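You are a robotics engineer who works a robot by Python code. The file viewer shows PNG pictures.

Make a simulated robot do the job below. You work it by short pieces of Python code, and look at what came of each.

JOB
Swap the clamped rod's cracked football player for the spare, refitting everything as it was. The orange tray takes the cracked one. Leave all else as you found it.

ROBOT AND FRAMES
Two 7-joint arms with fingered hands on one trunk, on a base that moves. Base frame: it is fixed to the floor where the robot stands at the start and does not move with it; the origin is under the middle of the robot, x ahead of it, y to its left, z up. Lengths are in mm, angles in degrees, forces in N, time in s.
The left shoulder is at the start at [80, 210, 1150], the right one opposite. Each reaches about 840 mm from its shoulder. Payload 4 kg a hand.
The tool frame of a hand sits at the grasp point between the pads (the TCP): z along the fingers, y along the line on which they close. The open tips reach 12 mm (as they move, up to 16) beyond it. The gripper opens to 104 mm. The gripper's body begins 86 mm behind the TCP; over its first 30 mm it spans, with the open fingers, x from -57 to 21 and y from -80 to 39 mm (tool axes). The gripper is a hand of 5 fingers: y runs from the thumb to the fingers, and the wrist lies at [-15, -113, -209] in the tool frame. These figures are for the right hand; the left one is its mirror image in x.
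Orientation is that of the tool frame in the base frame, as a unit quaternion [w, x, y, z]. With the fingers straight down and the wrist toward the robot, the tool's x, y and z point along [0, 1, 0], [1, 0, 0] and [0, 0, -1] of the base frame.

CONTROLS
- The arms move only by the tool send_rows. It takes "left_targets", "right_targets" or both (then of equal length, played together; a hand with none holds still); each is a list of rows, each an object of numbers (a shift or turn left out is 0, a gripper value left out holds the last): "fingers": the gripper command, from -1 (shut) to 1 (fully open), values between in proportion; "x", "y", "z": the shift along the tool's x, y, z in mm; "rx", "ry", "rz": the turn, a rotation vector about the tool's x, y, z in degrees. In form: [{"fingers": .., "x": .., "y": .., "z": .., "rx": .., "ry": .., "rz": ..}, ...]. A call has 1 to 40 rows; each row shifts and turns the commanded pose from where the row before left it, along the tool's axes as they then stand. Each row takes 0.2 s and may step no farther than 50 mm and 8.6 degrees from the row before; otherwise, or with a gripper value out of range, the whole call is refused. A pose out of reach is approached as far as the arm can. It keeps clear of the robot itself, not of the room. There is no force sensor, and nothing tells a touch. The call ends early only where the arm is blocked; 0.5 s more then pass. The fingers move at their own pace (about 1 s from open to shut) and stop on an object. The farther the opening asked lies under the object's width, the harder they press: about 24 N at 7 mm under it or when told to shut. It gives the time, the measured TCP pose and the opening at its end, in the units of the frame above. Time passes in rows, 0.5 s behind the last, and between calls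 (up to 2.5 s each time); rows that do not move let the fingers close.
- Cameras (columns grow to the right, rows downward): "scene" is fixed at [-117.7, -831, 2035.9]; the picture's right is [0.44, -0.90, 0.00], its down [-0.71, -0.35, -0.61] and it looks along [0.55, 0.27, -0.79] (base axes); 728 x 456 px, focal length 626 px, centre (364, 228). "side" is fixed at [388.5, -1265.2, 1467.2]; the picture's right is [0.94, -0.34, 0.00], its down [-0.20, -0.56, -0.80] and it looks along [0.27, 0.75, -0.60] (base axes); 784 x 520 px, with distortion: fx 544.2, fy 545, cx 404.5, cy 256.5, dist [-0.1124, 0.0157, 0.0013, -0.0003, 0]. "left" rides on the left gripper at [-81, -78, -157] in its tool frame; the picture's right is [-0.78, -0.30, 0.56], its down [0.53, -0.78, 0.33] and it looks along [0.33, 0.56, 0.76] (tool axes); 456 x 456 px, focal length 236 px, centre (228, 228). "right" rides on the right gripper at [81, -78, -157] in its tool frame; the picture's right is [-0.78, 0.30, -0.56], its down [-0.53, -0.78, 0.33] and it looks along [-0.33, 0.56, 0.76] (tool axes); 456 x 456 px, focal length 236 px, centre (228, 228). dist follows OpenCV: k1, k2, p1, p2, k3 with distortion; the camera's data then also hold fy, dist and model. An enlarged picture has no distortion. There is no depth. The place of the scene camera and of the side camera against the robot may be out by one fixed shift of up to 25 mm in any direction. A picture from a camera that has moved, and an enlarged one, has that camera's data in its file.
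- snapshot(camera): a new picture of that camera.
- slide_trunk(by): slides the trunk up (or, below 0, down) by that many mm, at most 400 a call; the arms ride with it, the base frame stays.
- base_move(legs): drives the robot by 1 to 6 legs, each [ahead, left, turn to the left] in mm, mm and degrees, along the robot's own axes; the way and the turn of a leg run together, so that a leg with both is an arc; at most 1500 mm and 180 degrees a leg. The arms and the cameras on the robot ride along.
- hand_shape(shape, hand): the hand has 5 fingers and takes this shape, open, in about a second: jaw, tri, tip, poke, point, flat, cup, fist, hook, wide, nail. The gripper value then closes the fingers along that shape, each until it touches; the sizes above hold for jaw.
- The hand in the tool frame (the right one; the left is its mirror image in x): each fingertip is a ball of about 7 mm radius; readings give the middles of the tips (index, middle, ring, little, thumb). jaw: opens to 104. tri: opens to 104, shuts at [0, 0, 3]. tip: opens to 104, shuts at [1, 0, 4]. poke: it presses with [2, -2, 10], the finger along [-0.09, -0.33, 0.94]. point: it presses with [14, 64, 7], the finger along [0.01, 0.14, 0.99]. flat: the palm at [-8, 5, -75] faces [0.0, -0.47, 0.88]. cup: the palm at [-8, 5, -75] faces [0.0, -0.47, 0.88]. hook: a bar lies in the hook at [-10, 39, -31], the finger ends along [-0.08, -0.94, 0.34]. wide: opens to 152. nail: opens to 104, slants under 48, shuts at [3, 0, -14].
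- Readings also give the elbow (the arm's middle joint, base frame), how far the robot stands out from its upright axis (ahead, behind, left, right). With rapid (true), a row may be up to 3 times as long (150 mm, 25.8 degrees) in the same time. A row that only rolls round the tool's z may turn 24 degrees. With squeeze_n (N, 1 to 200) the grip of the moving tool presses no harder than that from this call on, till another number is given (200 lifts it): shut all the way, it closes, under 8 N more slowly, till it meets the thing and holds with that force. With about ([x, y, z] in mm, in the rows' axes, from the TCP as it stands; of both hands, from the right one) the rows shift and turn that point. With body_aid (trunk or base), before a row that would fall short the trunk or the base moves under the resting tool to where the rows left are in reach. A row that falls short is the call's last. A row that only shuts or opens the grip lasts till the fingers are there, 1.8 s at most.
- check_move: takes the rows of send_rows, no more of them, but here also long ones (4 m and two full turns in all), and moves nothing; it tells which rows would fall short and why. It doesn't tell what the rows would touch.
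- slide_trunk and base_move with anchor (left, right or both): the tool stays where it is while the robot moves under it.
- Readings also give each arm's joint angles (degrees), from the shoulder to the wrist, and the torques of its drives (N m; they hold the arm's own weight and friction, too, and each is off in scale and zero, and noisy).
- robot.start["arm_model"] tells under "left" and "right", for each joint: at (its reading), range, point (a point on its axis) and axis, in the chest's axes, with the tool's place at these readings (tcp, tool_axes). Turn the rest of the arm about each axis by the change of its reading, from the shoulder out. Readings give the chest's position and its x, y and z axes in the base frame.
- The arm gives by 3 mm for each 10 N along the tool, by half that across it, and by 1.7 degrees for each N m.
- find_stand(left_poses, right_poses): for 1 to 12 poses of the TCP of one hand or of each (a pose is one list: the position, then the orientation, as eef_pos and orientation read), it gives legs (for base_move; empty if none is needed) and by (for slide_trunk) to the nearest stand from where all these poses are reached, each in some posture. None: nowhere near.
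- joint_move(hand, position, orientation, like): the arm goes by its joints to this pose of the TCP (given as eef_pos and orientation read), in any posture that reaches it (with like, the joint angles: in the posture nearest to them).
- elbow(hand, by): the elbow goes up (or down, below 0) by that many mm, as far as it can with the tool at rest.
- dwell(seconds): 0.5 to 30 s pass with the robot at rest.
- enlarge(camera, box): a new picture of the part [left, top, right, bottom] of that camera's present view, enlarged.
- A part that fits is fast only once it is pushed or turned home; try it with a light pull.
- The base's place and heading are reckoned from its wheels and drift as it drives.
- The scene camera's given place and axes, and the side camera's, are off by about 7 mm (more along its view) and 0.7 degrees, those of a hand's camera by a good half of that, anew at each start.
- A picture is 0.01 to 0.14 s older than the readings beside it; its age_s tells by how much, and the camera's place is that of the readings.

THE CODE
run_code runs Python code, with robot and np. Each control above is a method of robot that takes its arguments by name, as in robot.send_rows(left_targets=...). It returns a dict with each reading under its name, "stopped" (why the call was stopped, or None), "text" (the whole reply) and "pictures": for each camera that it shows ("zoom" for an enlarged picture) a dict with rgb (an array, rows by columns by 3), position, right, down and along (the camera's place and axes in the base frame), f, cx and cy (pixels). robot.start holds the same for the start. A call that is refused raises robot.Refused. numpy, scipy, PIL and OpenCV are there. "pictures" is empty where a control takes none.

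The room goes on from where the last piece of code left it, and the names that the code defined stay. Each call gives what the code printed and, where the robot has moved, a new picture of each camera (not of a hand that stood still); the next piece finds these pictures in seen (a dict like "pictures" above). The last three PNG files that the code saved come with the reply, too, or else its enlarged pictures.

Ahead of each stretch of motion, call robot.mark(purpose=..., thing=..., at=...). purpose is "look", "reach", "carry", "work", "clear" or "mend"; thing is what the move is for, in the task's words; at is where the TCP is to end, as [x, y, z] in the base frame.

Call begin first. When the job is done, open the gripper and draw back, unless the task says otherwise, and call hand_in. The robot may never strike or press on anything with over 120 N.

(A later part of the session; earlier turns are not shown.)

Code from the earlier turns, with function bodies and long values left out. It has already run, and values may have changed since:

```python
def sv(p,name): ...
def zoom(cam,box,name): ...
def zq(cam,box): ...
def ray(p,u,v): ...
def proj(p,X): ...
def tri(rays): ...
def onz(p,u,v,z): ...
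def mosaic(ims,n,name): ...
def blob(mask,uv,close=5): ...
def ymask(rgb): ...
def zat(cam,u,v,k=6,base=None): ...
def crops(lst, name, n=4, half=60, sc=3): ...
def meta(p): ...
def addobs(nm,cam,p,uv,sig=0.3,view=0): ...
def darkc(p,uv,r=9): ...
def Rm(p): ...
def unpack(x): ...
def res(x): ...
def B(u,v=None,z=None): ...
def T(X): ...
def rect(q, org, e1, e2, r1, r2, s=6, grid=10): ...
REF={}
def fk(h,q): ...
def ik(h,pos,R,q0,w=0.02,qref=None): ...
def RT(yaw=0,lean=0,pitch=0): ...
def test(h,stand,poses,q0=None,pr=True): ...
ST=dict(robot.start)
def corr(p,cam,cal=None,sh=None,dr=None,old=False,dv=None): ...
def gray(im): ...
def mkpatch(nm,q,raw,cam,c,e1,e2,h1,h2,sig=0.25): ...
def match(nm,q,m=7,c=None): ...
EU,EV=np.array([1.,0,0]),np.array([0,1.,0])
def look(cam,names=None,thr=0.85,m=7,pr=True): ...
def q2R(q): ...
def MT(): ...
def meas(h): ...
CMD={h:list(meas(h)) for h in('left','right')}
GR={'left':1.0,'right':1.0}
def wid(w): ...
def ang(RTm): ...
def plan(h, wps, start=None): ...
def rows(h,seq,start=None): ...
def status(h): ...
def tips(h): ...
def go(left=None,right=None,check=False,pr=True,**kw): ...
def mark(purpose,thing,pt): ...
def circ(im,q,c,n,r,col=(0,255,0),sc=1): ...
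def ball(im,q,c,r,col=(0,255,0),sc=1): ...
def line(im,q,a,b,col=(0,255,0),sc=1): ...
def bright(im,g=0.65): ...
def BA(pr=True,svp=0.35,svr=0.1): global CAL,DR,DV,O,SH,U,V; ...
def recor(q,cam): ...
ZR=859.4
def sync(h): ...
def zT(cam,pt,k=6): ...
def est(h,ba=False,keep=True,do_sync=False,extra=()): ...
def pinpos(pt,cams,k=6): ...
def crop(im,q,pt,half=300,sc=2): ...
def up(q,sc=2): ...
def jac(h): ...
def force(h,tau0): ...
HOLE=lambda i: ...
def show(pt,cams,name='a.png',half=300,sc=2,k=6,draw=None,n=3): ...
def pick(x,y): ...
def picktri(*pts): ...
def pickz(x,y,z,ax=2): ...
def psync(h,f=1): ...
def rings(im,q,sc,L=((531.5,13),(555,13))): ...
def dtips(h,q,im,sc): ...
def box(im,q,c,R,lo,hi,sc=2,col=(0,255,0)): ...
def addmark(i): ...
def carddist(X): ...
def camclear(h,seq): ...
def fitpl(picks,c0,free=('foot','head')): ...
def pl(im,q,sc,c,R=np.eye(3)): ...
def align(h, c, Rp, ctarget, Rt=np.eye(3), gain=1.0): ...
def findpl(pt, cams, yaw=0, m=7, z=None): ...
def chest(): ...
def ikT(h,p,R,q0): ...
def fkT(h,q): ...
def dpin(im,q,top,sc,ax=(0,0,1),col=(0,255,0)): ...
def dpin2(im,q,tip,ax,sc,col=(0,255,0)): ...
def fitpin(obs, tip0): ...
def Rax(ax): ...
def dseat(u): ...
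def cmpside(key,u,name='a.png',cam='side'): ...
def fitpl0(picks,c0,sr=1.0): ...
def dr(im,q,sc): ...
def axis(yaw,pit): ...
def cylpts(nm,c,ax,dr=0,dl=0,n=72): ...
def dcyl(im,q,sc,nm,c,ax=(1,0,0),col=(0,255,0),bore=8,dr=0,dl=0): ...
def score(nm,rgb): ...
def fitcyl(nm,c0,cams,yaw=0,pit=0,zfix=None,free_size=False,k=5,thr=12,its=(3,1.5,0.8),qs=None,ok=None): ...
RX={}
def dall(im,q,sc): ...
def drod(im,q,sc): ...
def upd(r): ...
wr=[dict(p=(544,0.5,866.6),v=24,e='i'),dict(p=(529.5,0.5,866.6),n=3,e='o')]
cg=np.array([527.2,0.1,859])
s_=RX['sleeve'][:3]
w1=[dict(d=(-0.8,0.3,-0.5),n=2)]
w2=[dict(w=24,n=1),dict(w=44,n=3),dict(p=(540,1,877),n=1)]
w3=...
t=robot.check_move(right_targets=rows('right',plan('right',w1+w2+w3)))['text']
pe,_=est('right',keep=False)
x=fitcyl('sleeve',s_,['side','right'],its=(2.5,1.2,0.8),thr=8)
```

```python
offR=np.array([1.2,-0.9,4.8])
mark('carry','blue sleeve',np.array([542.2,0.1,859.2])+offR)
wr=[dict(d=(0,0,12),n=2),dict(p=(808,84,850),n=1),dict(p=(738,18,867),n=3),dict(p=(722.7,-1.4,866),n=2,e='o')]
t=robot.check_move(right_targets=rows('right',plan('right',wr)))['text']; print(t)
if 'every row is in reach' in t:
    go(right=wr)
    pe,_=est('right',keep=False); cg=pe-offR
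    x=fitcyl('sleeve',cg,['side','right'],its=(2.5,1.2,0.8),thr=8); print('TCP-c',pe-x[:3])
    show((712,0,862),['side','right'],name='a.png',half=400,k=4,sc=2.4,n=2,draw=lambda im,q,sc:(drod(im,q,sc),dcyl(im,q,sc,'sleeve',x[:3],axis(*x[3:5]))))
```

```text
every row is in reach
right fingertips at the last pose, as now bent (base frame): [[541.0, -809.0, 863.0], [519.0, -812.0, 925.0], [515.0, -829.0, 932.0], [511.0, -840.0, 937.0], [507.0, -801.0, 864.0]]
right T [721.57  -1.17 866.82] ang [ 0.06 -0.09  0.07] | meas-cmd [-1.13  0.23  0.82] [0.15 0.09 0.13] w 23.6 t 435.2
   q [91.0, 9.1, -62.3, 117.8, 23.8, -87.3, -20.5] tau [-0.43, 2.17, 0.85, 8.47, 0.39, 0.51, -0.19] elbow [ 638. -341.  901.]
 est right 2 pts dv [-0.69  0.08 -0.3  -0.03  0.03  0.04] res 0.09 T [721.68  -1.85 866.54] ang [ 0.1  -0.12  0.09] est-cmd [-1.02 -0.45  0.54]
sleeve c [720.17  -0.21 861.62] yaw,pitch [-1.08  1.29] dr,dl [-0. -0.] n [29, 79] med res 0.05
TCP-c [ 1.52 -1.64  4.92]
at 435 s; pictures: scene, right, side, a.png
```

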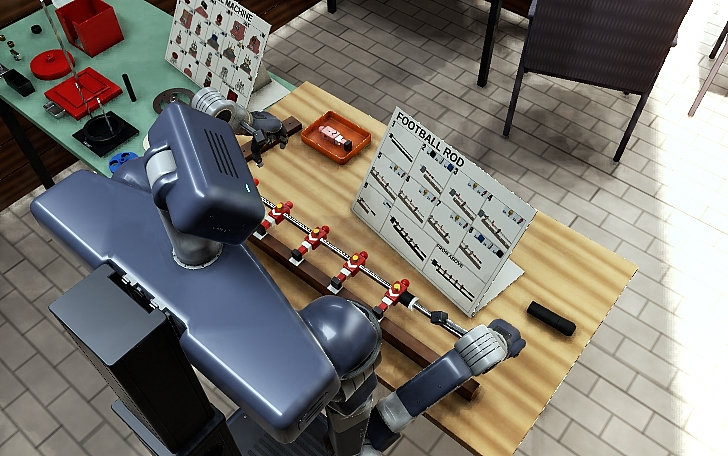

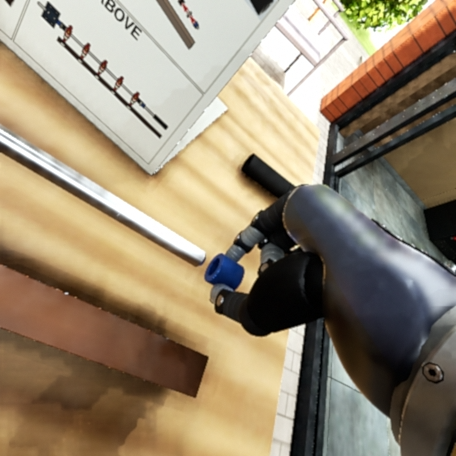

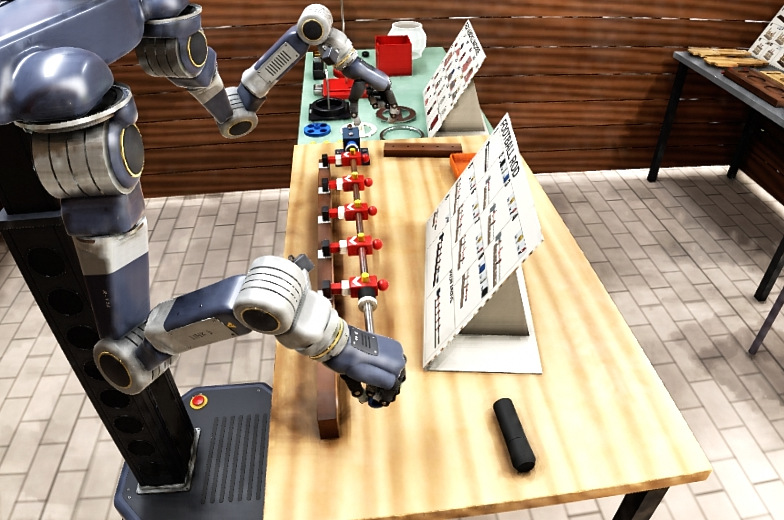

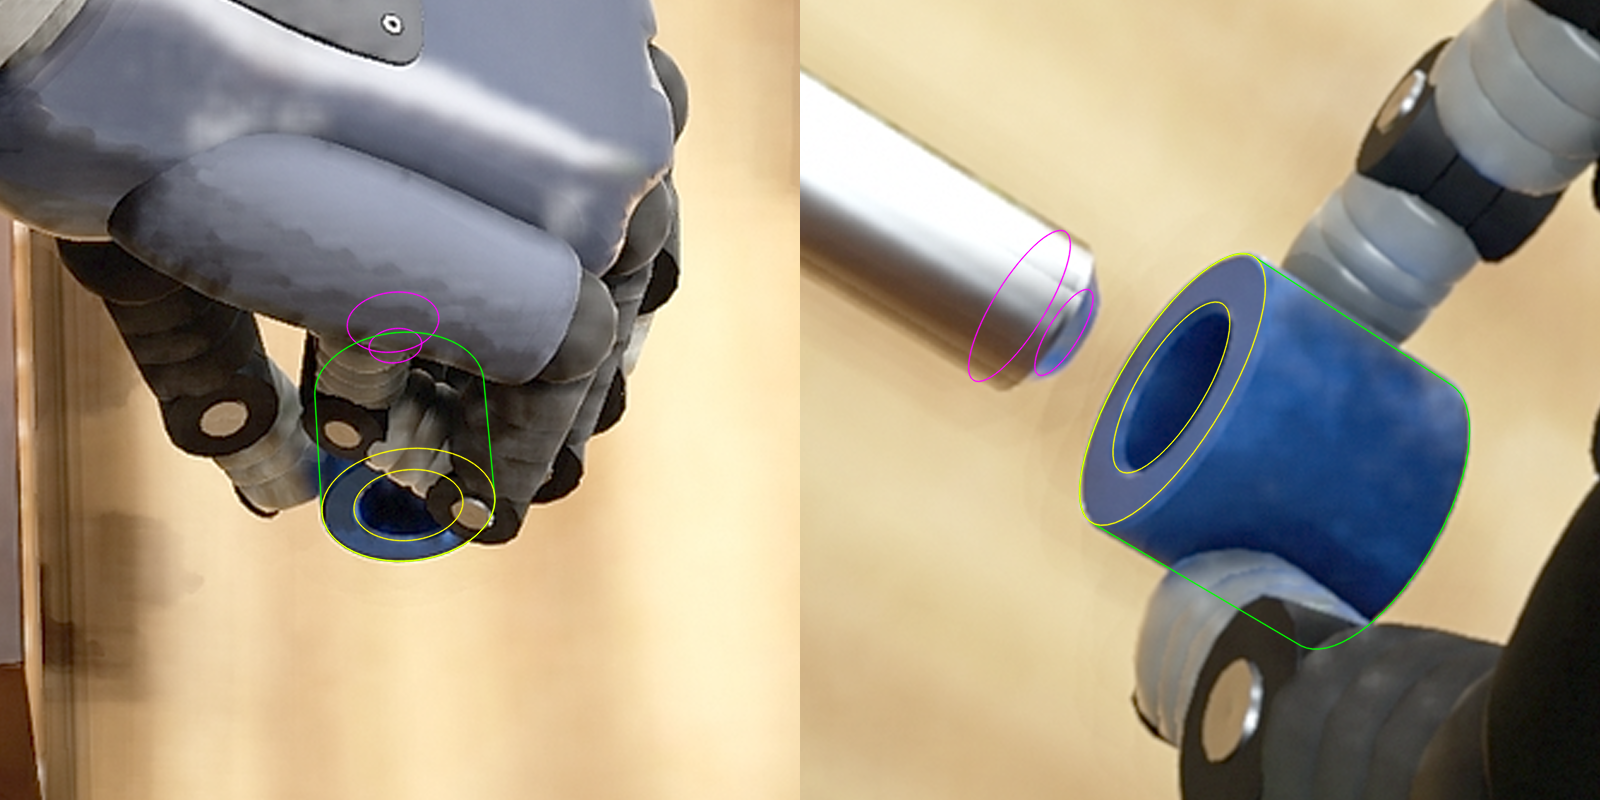

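```python
tau0=list(ST['right_joint torques'])
go(right=[dict(d=(-6,0.5,-2.0),n=2),dict(d=(-12,0.2,0),n=4),dict(d=(-16,0,0),n=3)])
F=MT().T@force('right',tau0); print('F',F,T(CMD['right'][0]))
pe,_=est('right',keep=False); cg=pe-[1.5,-1.4,4.9]
x=fitcyl('sleeve',cg,['side','right'],its=(2.5,1.2,0.8),thr=8); print('TCP-c',pe-x[:3])
show(cg,['side','right'],name='a.png',half=400,k=4,sc=2.4,n=2,draw=lambda im,q,sc:(drod(im,q,sc),dcyl(im,q,sc,'sleeve',x[:3],axis(*x[3:5]))))
wr=[dict(p=(560,-0.3,864.6),v=24,e='i'),dict(p=(546.5,-0.3,864.6),n=3,e='o')]
go(right=wr,check=True)
```

```text
right T [686.18  -1.22 864.52] ang [ 0.06 -0.09  0.07] | meas-cmd [-2.52 -0.52  0.52] [0.15 0.09 0.13] w 23.6 t 437.5
   q [84.7, 1.9, -59.7, 120.8, 16.2, -87.4, -20.4] tau [-0.19, 0.71, 0.35, 9.04, 0.28, 0.61, -0.25] elbow [ 603. -337.  896.]
F [-0.14 -0.26 -0.07] [688.7  -0.7 864. ]
 est right 5 pts dv [-0.28 -0.13 -0.53 -0.02  0.04  0.02] res 0.06 T [686.38  -1.47 864.01] ang [ 0.08 -0.12  0.11] est-cmd [-2.32 -0.77  0.01]
sleeve c [685.49  -0.49 859.53] yaw,pitch [-1.04  2.08] dr,dl [-0. -0.] n [32, 70] med res 0.07
TCP-c [ 0.9  -0.98  4.49]
9 rows every row is in reach
right fingertips at the last pose, as now bent (base frame): [[581.0, -638.0, 862.0], [559.0, -641.0, 924.0], [554.0, -657.0, 931.0], [551.0, -669.0, 936.0], [547.0, -630.0, 863.0]]
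at 438 s; pictures: scene, right, side, a.png
```

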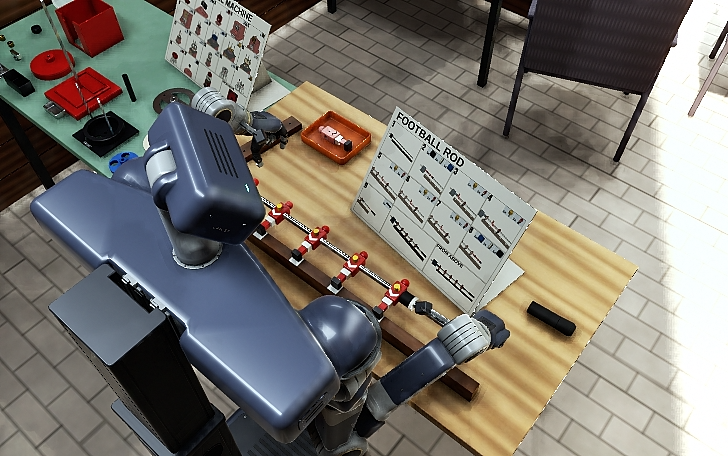

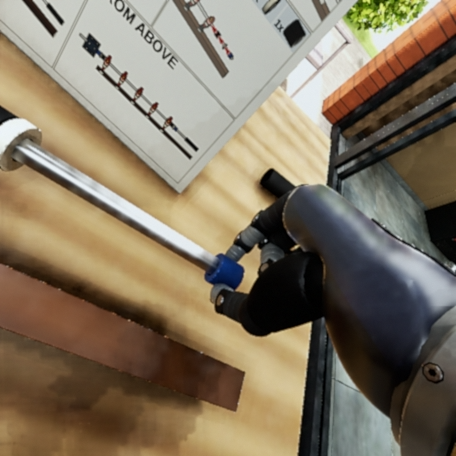

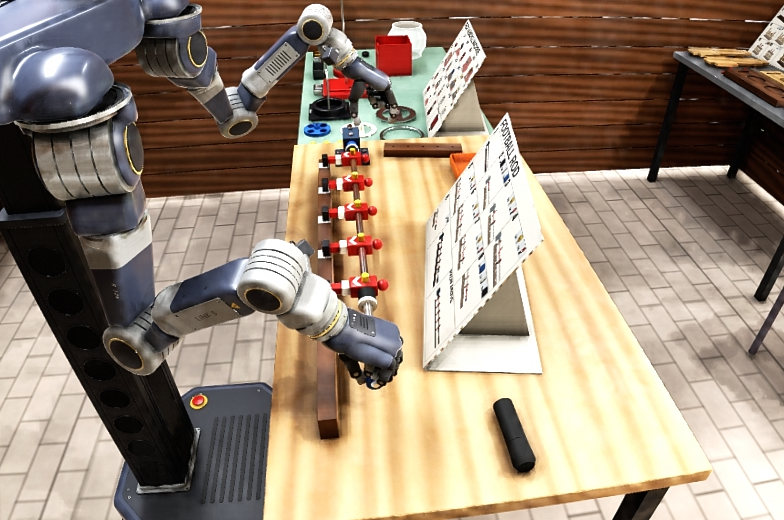

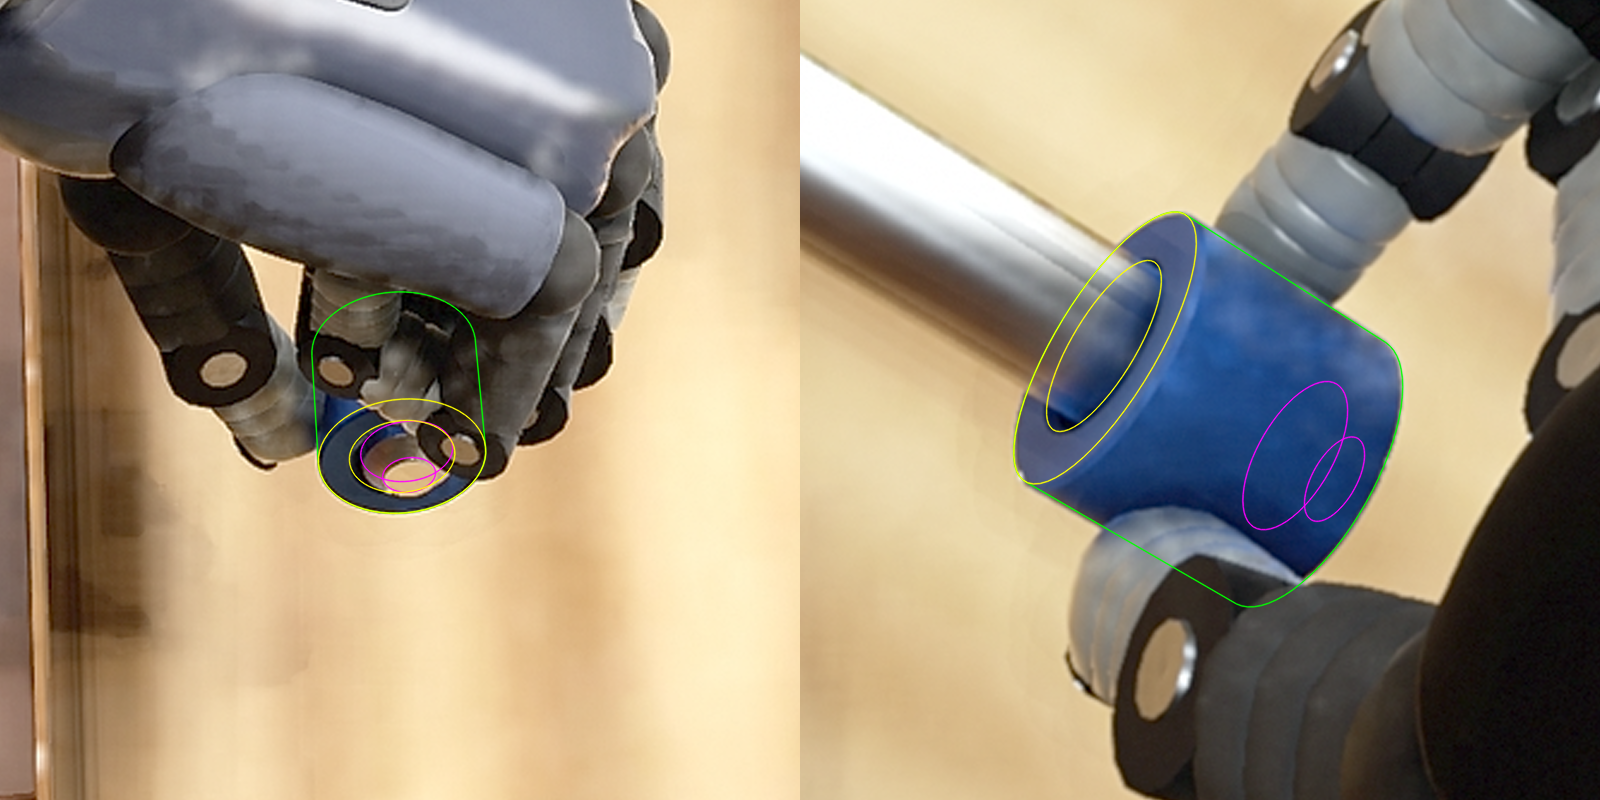

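```python
wr=[dict(p=(561,0,864.2),v=24,e='i'),dict(p=(547.2,0,864.2),n=3,e='o')]
go(right=wr); tau0=list(ST['right_joint torques'])
pe,_=est('right',keep=False); cg=np.array([542.2,0.1,859])
x=fitcyl('sleeve',cg,['side','right'],its=(2.5,1.2,0.8),thr=8); print('TCP-c',pe-x[:3])
show((535,0,862),['scene','side','right'],name='a.png',half=330,k=5,sc=2,draw=lambda im,q,sc:dcyl(im,q,sc,'sleeve',cg))
```

```text
right T [546.49  -0.66 864.52] ang [ 0.06 -0.09  0.07] | meas-cmd [-0.71 -0.66  0.32] [0.15 0.09 0.13] w 22.6 t 441.3
   q [72.5, -15.2, -75.0, 124.4, -12.8, -82.5, -5.9] tau [0.46, -2.31, -0.52, 8.68, 0.17, 0.69, -0.3] elbow [ 527. -364.  911.]
 est right 9 pts dv [-0.17  0.71 -0.68  0.04  0.02  0.01] res 0.03 T [545.83  -0.99 863.83] ang [ 0.07 -0.05  0.1 ] est-cmd [-1.37 -0.99 -0.37]
sleeve c [545.04   0.22 858.77] yaw,pitch [0.58 0.26] dr,dl [ 0. -0.] n [31, 48] med res 0.06
TCP-c [ 0.79 -1.21  5.06]
at 442 s; pictures: scene, right, side, a.png
```

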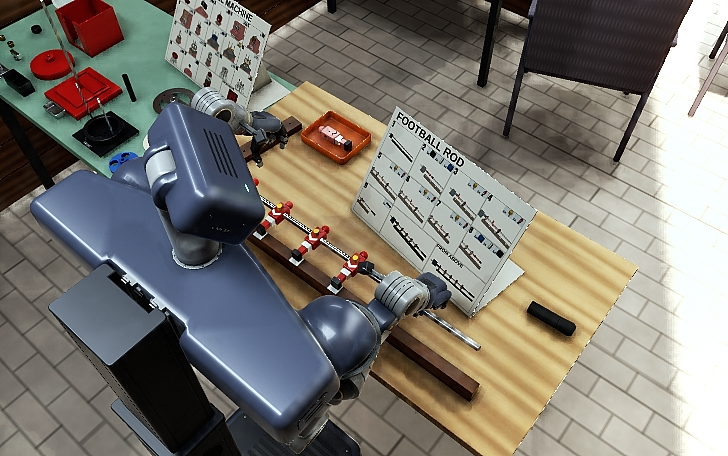

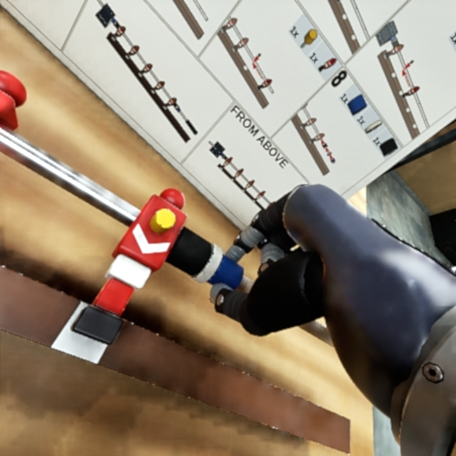

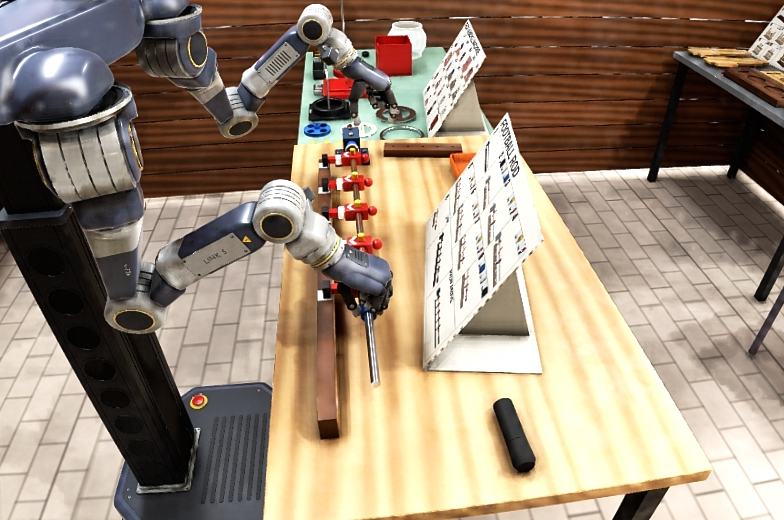

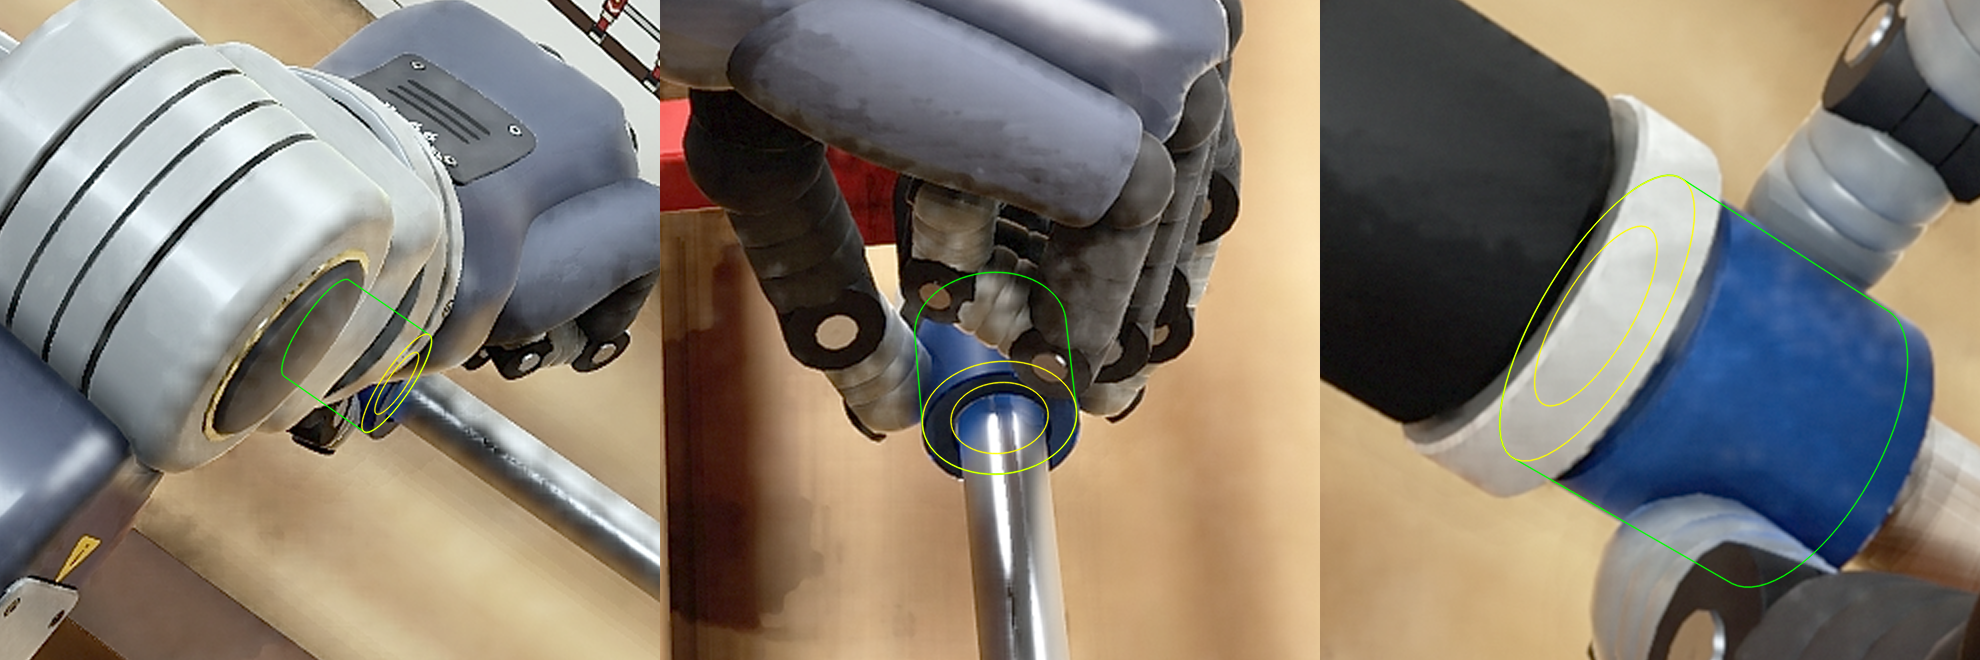

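```python
hd=RX['handle'][:3]
w1=[dict(d=(-3.5,0.2,-0.2),n=2)]
w2=[dict(w=20,n=1),dict(w=42,n=3),dict(p=(556,1,877),n=1)]
w3=[dict(p=(700,6,879)),dict(p=(762,95,885),n=3),dict(p=(hd[0]+1.8,hd[1]-0.6,872),R=RT(2.5),n=3,e='o')]
sq=plan('right',w1+w2+w3); print(camclear('right',sq))
t=robot.check_move(right_targets=rows('right',sq))['text']; print(t)
if 'every row is in reach' in t:
    go(right=w1); print('F',MT().T@force('right',tau0))
    pe,_=est('right',keep=False)
    x=fitcyl('sleeve',cg,['side','right'],its=(2.5,1.2,0.8),thr=8)
    if x[0]<542.8:
        mark('clear','blue sleeve',(556,1,877)); go(right=w2,pr=False)
        mark('reach','handle',hd+[0,0,4]); go(right=w3)
        pe,_=est('right',keep=False)
def cmprod(key,u,name,r=(-45,75)):
    ims=[]
    for q in (recor(REF[key,'scene'],'scene'),zT('scene',(u,0,862),6)): ims.append(rect(q,(u,0,ZR),EU,EV,r,(-30,30),7,10))
    mosaic(ims,2,name)
show((520,0,862),['scene','side'],name='a.png',half=330,k=6,sc=2,n=2,draw=lambda im,q,sc:dcyl(im,q,sc,'sleeve',(542.2,0.1,858.6)))
cmprod('p5',480,'b.png',(-30,85))
```

```text
[86. 86. 86. 86. 86. 86. 90. 84. 79. 83. 97. 89. 88. 95. 93. 96. 82.]
every row is in reach
right fingertips at the last pose, as now bent (base frame): [[714.0, -903.0, 869.0], [692.0, -907.0, 931.0], [688.0, -923.0, 938.0], [685.0, -935.0, 943.0], [680.0, -895.0, 870.0]]
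right T [542.3   -0.29 864.92] ang [ 0.06 -0.09  0.07] | meas-cmd [-1.4  -0.49  0.92] [0.15 0.09 0.13] w 22.6 t 442.4
   q [72.3, -15.4, -75.6, 124.2, -13.5, -82.4, -5.2] tau [-0.63, -3.37, -1.04, 7.92, 0.34, 0.61, -0.17] elbow [ 525. -364.  912.]
F [-0.23 -2.24 -1.74]
 est right 9 pts dv [-0.85 -0.05 -0.08  0.01 -0.01 -0.03] res 0.03 T [542.52  -1.12 864.83] ang [ 0.03 -0.08  0.07] est-cmd [-1.18 -1.32  0.83]
sleeve c [542.15   0.31 858.54] yaw,pitch [ 1.46 -0.76] dr,dl [ 0. -0.] n [35, 44] med res 0.08
right T [775.16 188.08 869.12] ang [ 2.58  0.01 -0.16] | meas-cmd [-1.14  0.26 -2.88] [0.16 0.02 0.08] w 43.3 t 447.6
   q [55.4, 47.9, -52.0, 74.0, 41.6, -67.6, -6.9] tau [0.6, 10.99, 2.69, 8.59, 0.05, 0.65, -0.28] elbow [ 788. -217.  987.]
 est right no points T [775.16 188.08 869.12] ang [ 2.58  0.01 -0.16] est-cmd [-1.14  0.26 -2.88]
at 448 s; pictures: scene, right, side, a.png, b.png
```

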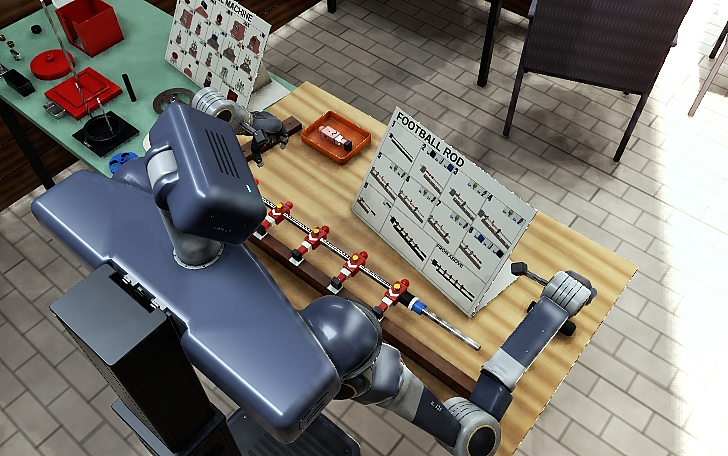

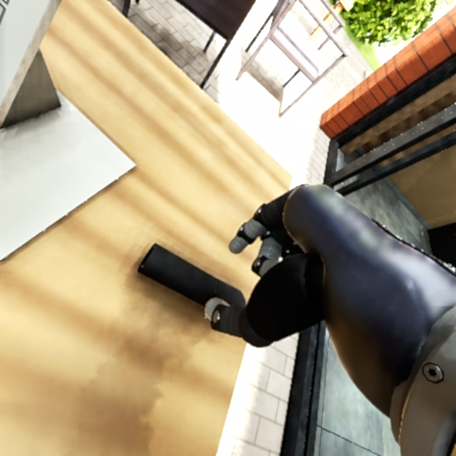

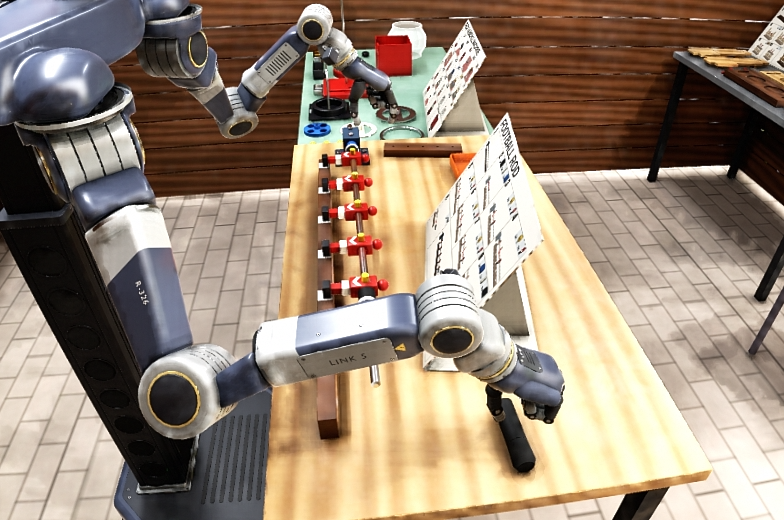

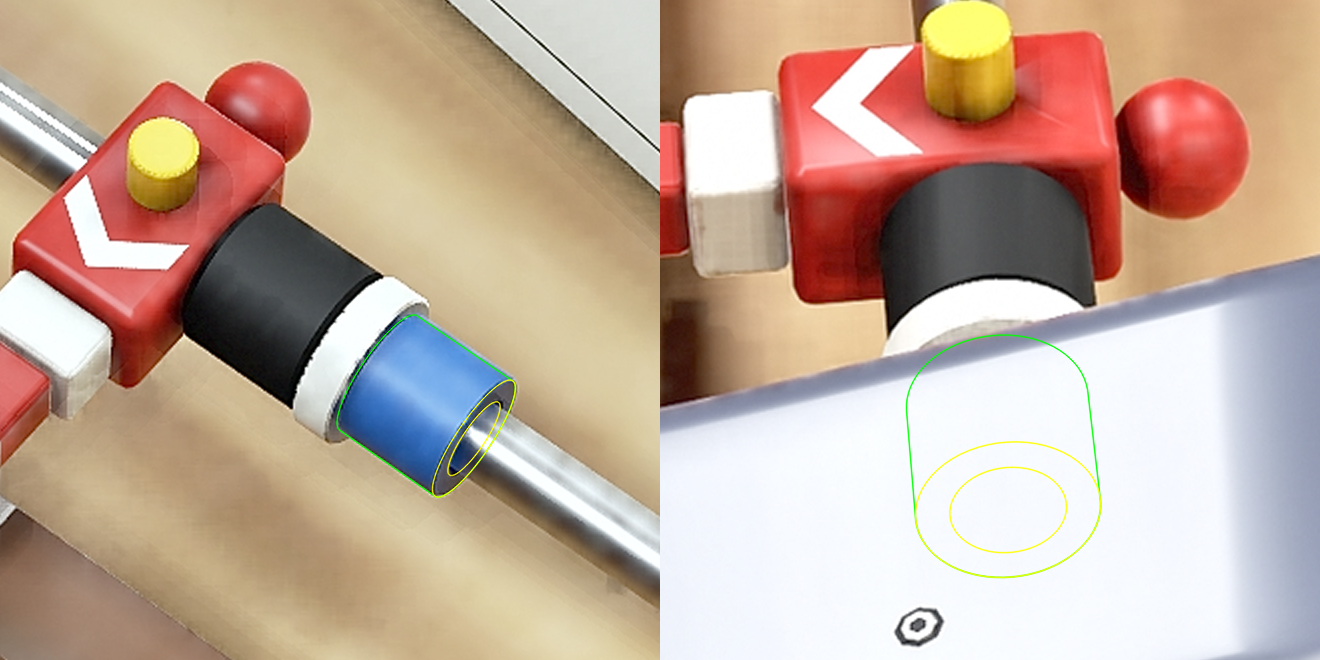

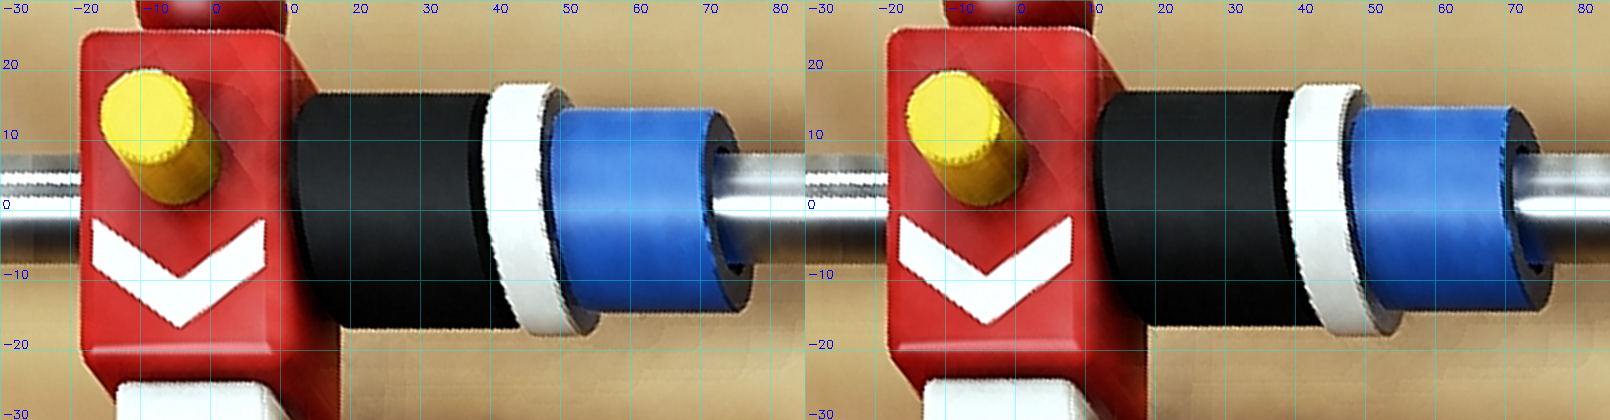

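```python
upd(robot.hand_shape(shape='tri',hand='right')); GR['right']=1.0
go(right=[dict(d=(-0.3,0,-28),w=52,n=4,e='o')],squeeze_n=200)
pe,_=est('right',keep=False); print(np.array(ST['right_fingertips']))
x=fitcyl('handle',hd,['side','right'],yaw=2.5,zfix=814.4,its=(2.5,1.2,0.8),thr=8,k=3); print('TCP-c',pe-x[:3])
show(hd+[0,0,10],['side','right'],name='a.png',half=450,k=2.5,sc=2,n=2,draw=lambda im,q,sc:(dtips('right',q,im,sc),dcyl(im,q,sc,'handle',hd,axis(2.54,0))))
```

```text
right T [774.05 188.03 842.82] ang [ 2.67  0.09 -0.07] | meas-cmd [-1.96  0.21 -1.18] [0.07 0.09 0.17] w 58.4 t 449.9
   q [55.3, 45.3, -52.5, 71.9, 40.5, -64.2, -8.6] tau [0.77, 10.84, 2.56, 8.62, 0.04, 0.68, -0.3] elbow [ 778. -219.  977.]
 est right no points T [774.05 188.03 842.82] ang [ 2.67  0.09 -0.07] est-cmd [-1.96  0.21 -1.18]
[[  9.2  35.3   3.5]
 [ -8.8  35.7   3.9]
 [-25.3  -6.9 -55.1]
 [-36.9  -8.  -62.1]
 [  0.2 -36.    2.9]]
handle c [775.02 188.34 813.48] yaw,pitch [ 2.49 -0.09] dr,dl [-0.01  0.  ] n [23, 66] med res 0.34
TCP-c [-0.97 -0.31 29.34]
at 450 s; pictures: scene, right, side, a.png
```

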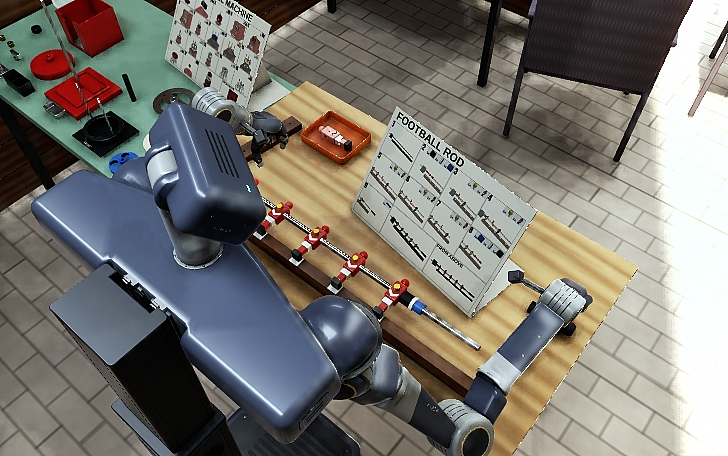

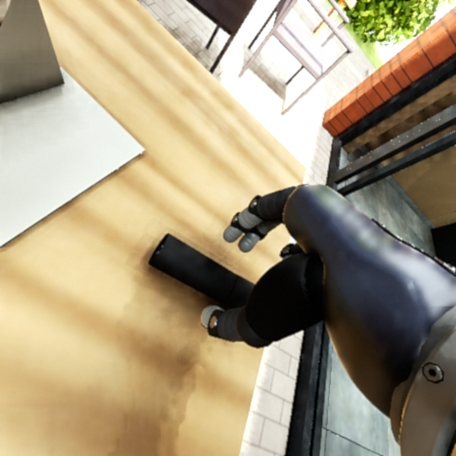

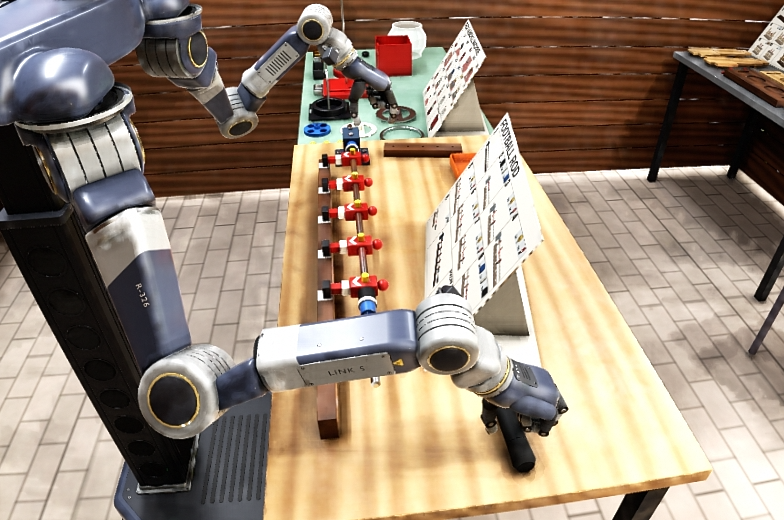

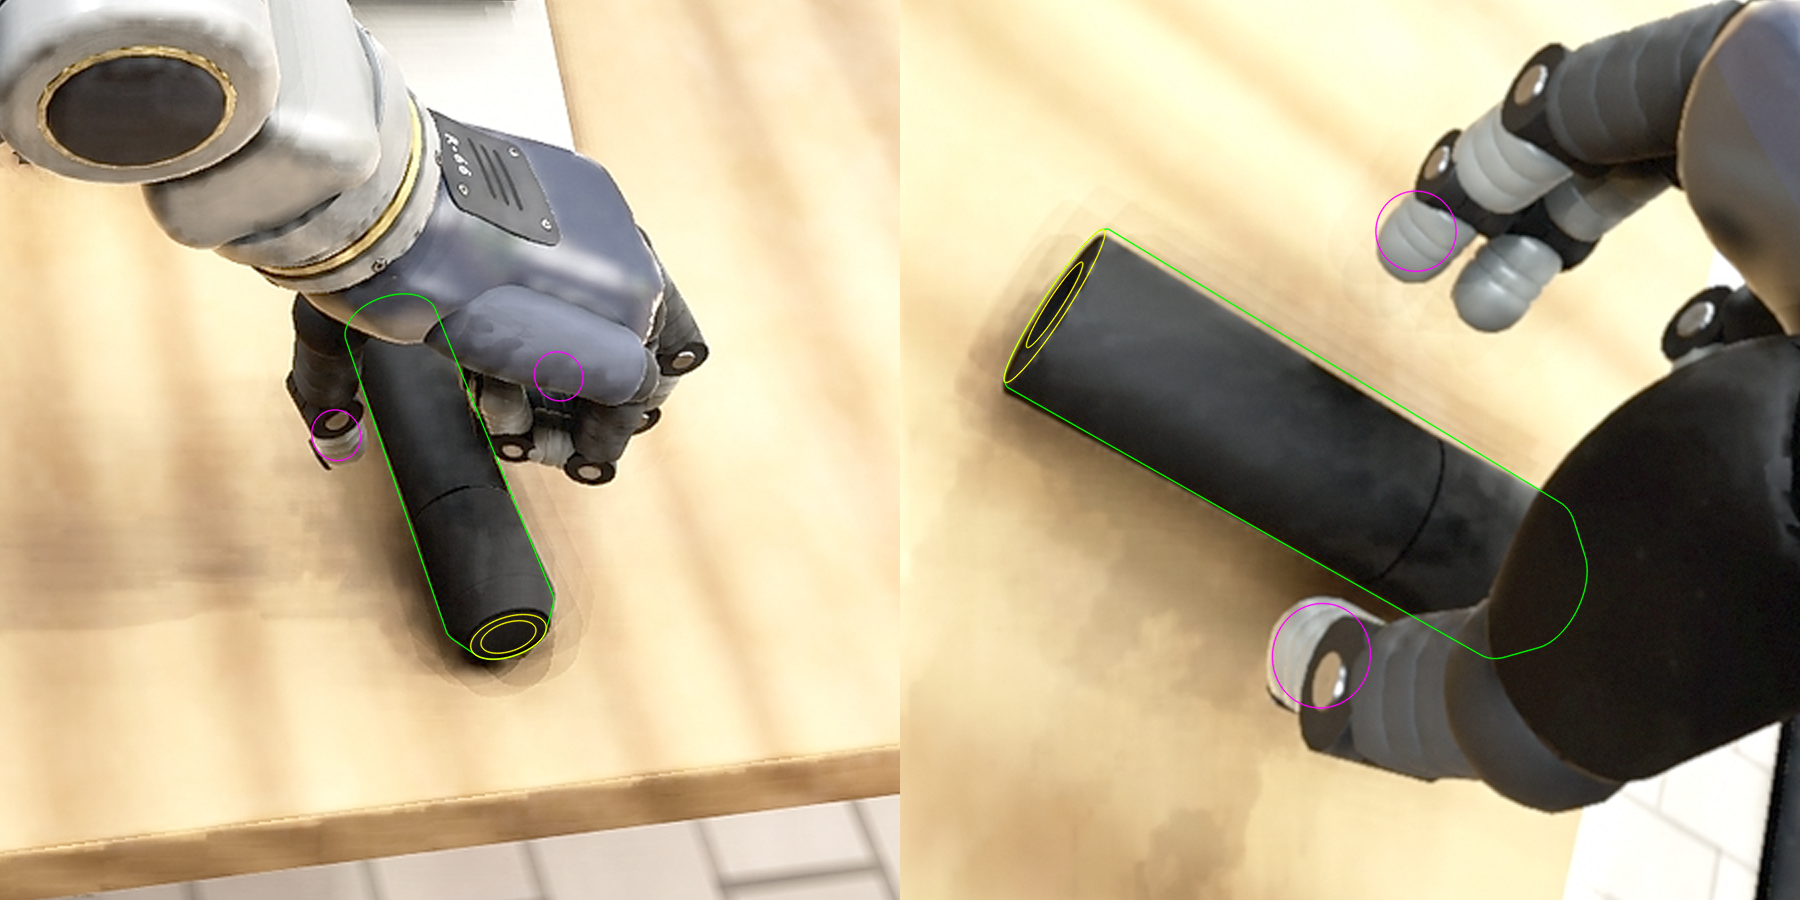

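```python
go(right=[dict(d=(1.0,0.2,-25),w=42,n=4,e='o'),dict(w=0,n=1),dict(n=4)])
pe,_=est('right',keep=False); print(np.array(ST['right_fingertips']))
x=fitcyl('handle',hd,['side','right'],yaw=2.5,zfix=814.4,its=(2.5,1.2,0.8),thr=8,k=3); print('TCP-c',pe-x[:3])
show(hd+[0,0,5],['side','right'],name='a.png',half=450,k=2.5,sc=2,n=2,draw=lambda im,q,sc:(dtips('right',q,im,sc),dcyl(im,q,sc,'handle',x[:3],axis(*x[3:5]))))
```

```text
right T [775.27 188.52 818.12] ang [ 2.58  0.09 -0.07] | meas-cmd [-1.73  0.49 -0.88] [0.07 0.09 0.08] w 21.6 t 453.9
   q [54.9, 43.5, -52.7, 69.0, 40.0, -60.8, -10.5] tau [-0.05, 11.75, 2.98, 8.65, 0.25, 0.64, -0.25] elbow [ 773. -221.  974.]
 est right no points T [775.27 188.52 818.12] ang [ 2.58  0.09 -0.07] est-cmd [-1.73  0.49 -0.88]
[[  9.6  17.8   4.3]
 [ -9.6  18.    2.6]
 [-25.6  -5.9 -65.1]
 [-36.8  -6.9 -69.6]
 [  0.  -18.5   3.2]]
handle c [775.71 188.37 814.6 ] yaw,pitch [2.47 0.04] dr,dl [-0. -0.] n [14, 61] med res 0.12
TCP-c [-0.45  0.15  3.51]
at 454 s; pictures: scene, right, side, a.png
```

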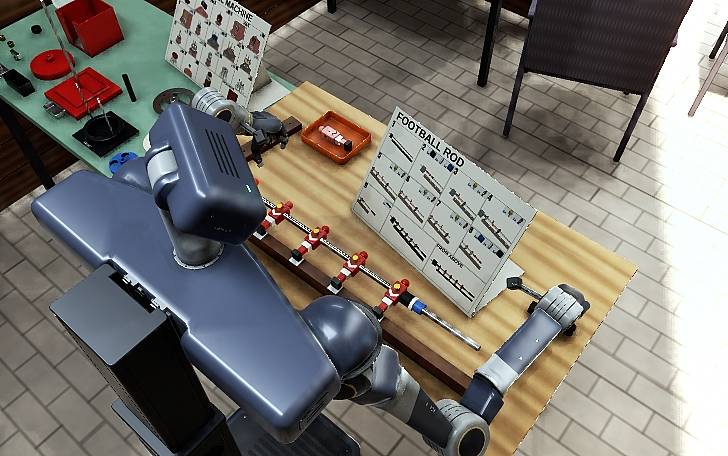

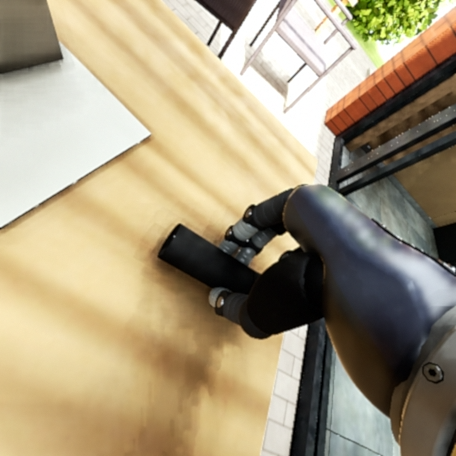

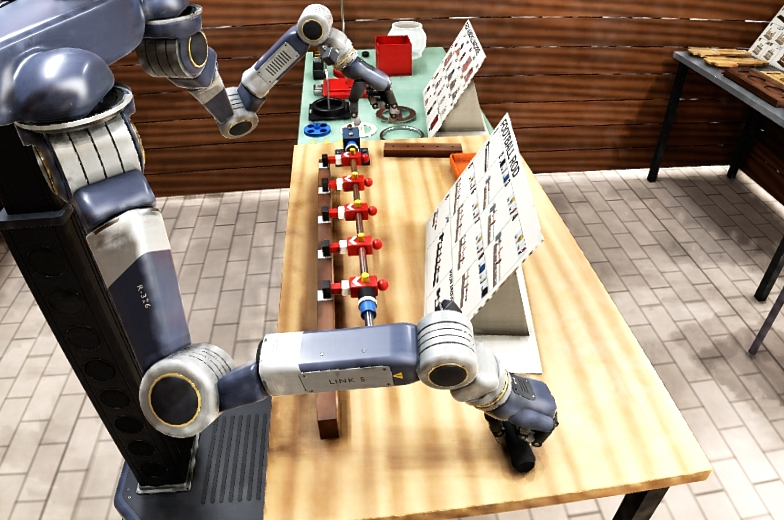

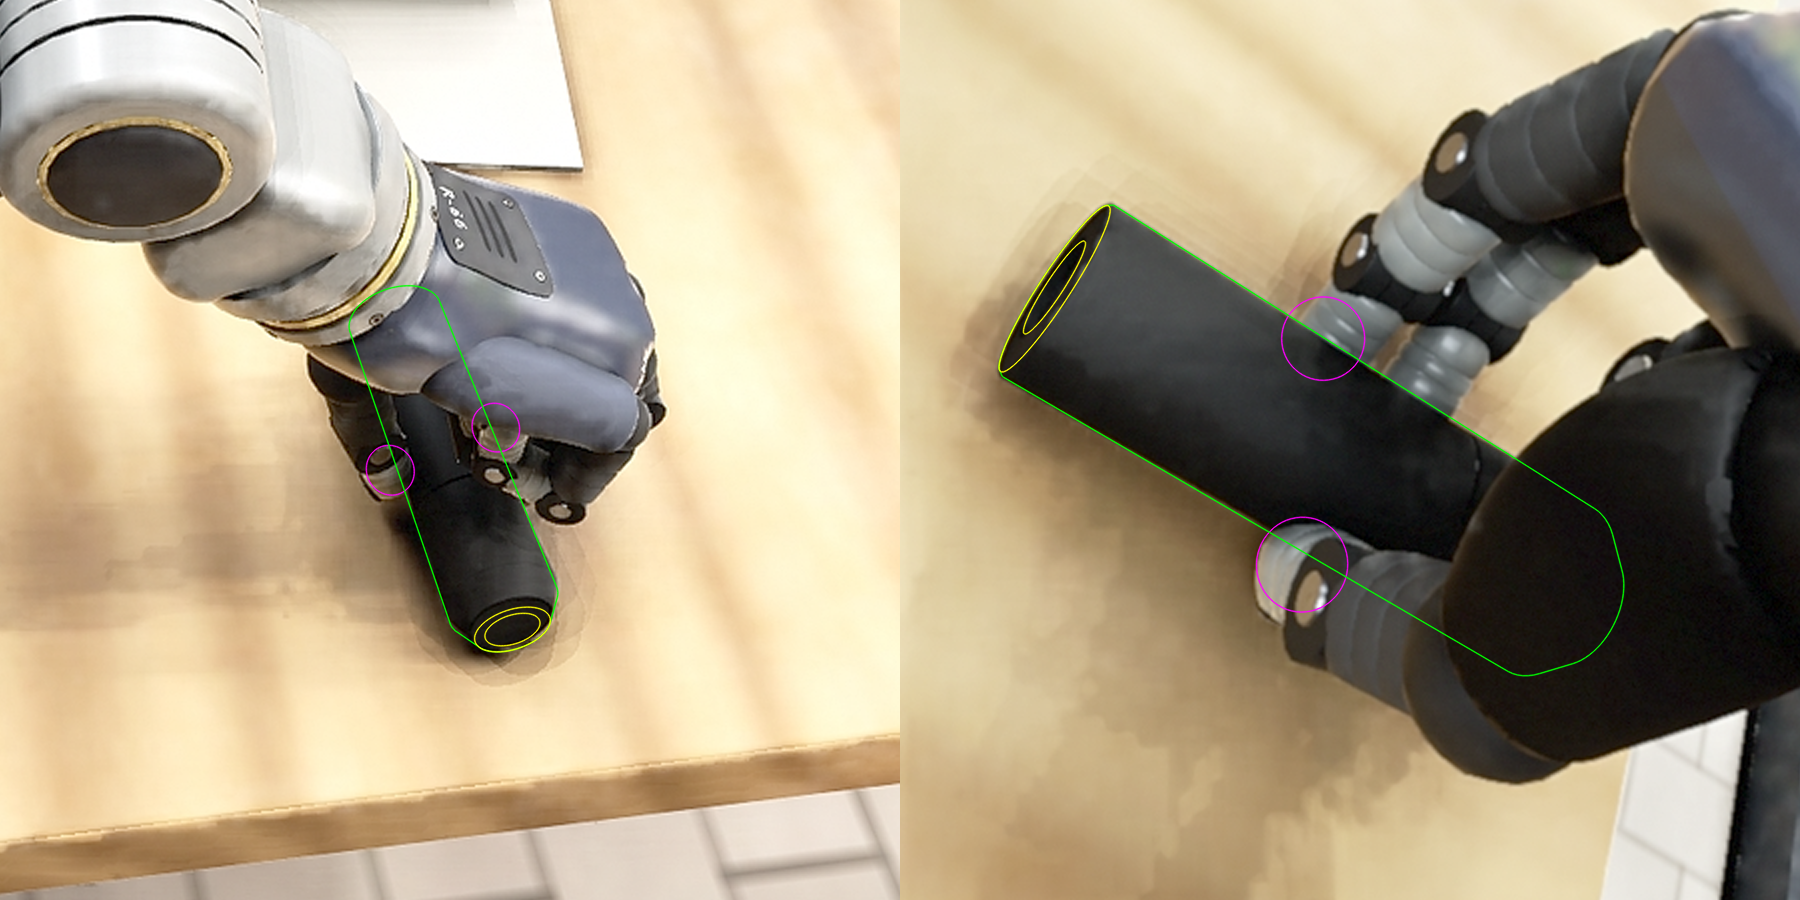

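```python
offH=np.array([0,0.15,3.5])
mark('carry','handle',(684,0.2,863))
wr=[dict(d=(0,0,12),n=2),dict(p=(776,165,853),n=1),dict(p=(770,25,865),R=RT(0),n=4),dict(p=(764.6,0,863.4),n=2,e='o')]
t=robot.check_move(right_targets=rows('right',plan('right',wr)))['text']; print(t)
if 'every row is in reach' in t:
    go(right=wr)
    pe,_=est('right',keep=False); cg=pe-offH
    x=fitcyl('handle',cg,['scene','side','right'],its=(2.5,1.2,0.8),thr=8,k=3); print('TCP-c',pe-x[:3],'mouth',x[:3]-54*axis(*x[3:5]))
    show((740,0,862),['scene','side','right'],name='a.png',half=330,k=2.5,sc=1.5,n=3,draw=lambda im,q,sc:(drod(im,q,sc),dcyl(im,q,sc,'handle',x[:3],axis(*x[3:5]))))
    show((708,0,860),['scene','right'],name='b.png',half=400,k=5,sc=2,n=2,draw=lambda im,q,sc:(drod(im,q,sc),dcyl(im,q,sc,'handle',x[:3],axis(*x[3:5]))))
```

```text
every row is in reach
right fingertips at the last pose, as now bent (base frame): [[535.0, -841.0, 860.0], [531.0, -860.0, 861.0], [505.0, -870.0, 928.0], [502.0, -881.0, 933.0], [497.0, -842.0, 860.0]]
right T [762.48  -0.99 862.12] ang [ 0.31  0.41 -0.04] | meas-cmd [-2.12 -0.99 -1.28] [0.03 0.41 0.31] w 21.6 t 456.9
   q [90.5, 14.8, -56.7, 112.4, 31.0, -86.4, -24.0] tau [0.61, 3.03, 1.17, 8.67, 0.32, 0.7, -0.31] elbow [ 668. -339.  905.]
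 est right 1 pts dv [-0.09 -0.37 -0.15 -0.02  0.01 -0.02] res 0.02 T [762.86  -1.   861.98] ang [ 0.29  0.39 -0.03] est-cmd [-1.74 -1.   -1.42]
handle c [762.4   -0.52 858.36] yaw,pitch [-0.08  0.34] dr,dl [-0.13 -0.  ] n [26, 42, 50] med res 0.15
TCP-c [ 0.46 -0.48  3.62] mouth [708.4   -0.44 858.04]
at 457 s; pictures: scene, right, side, a.png, b.png
```

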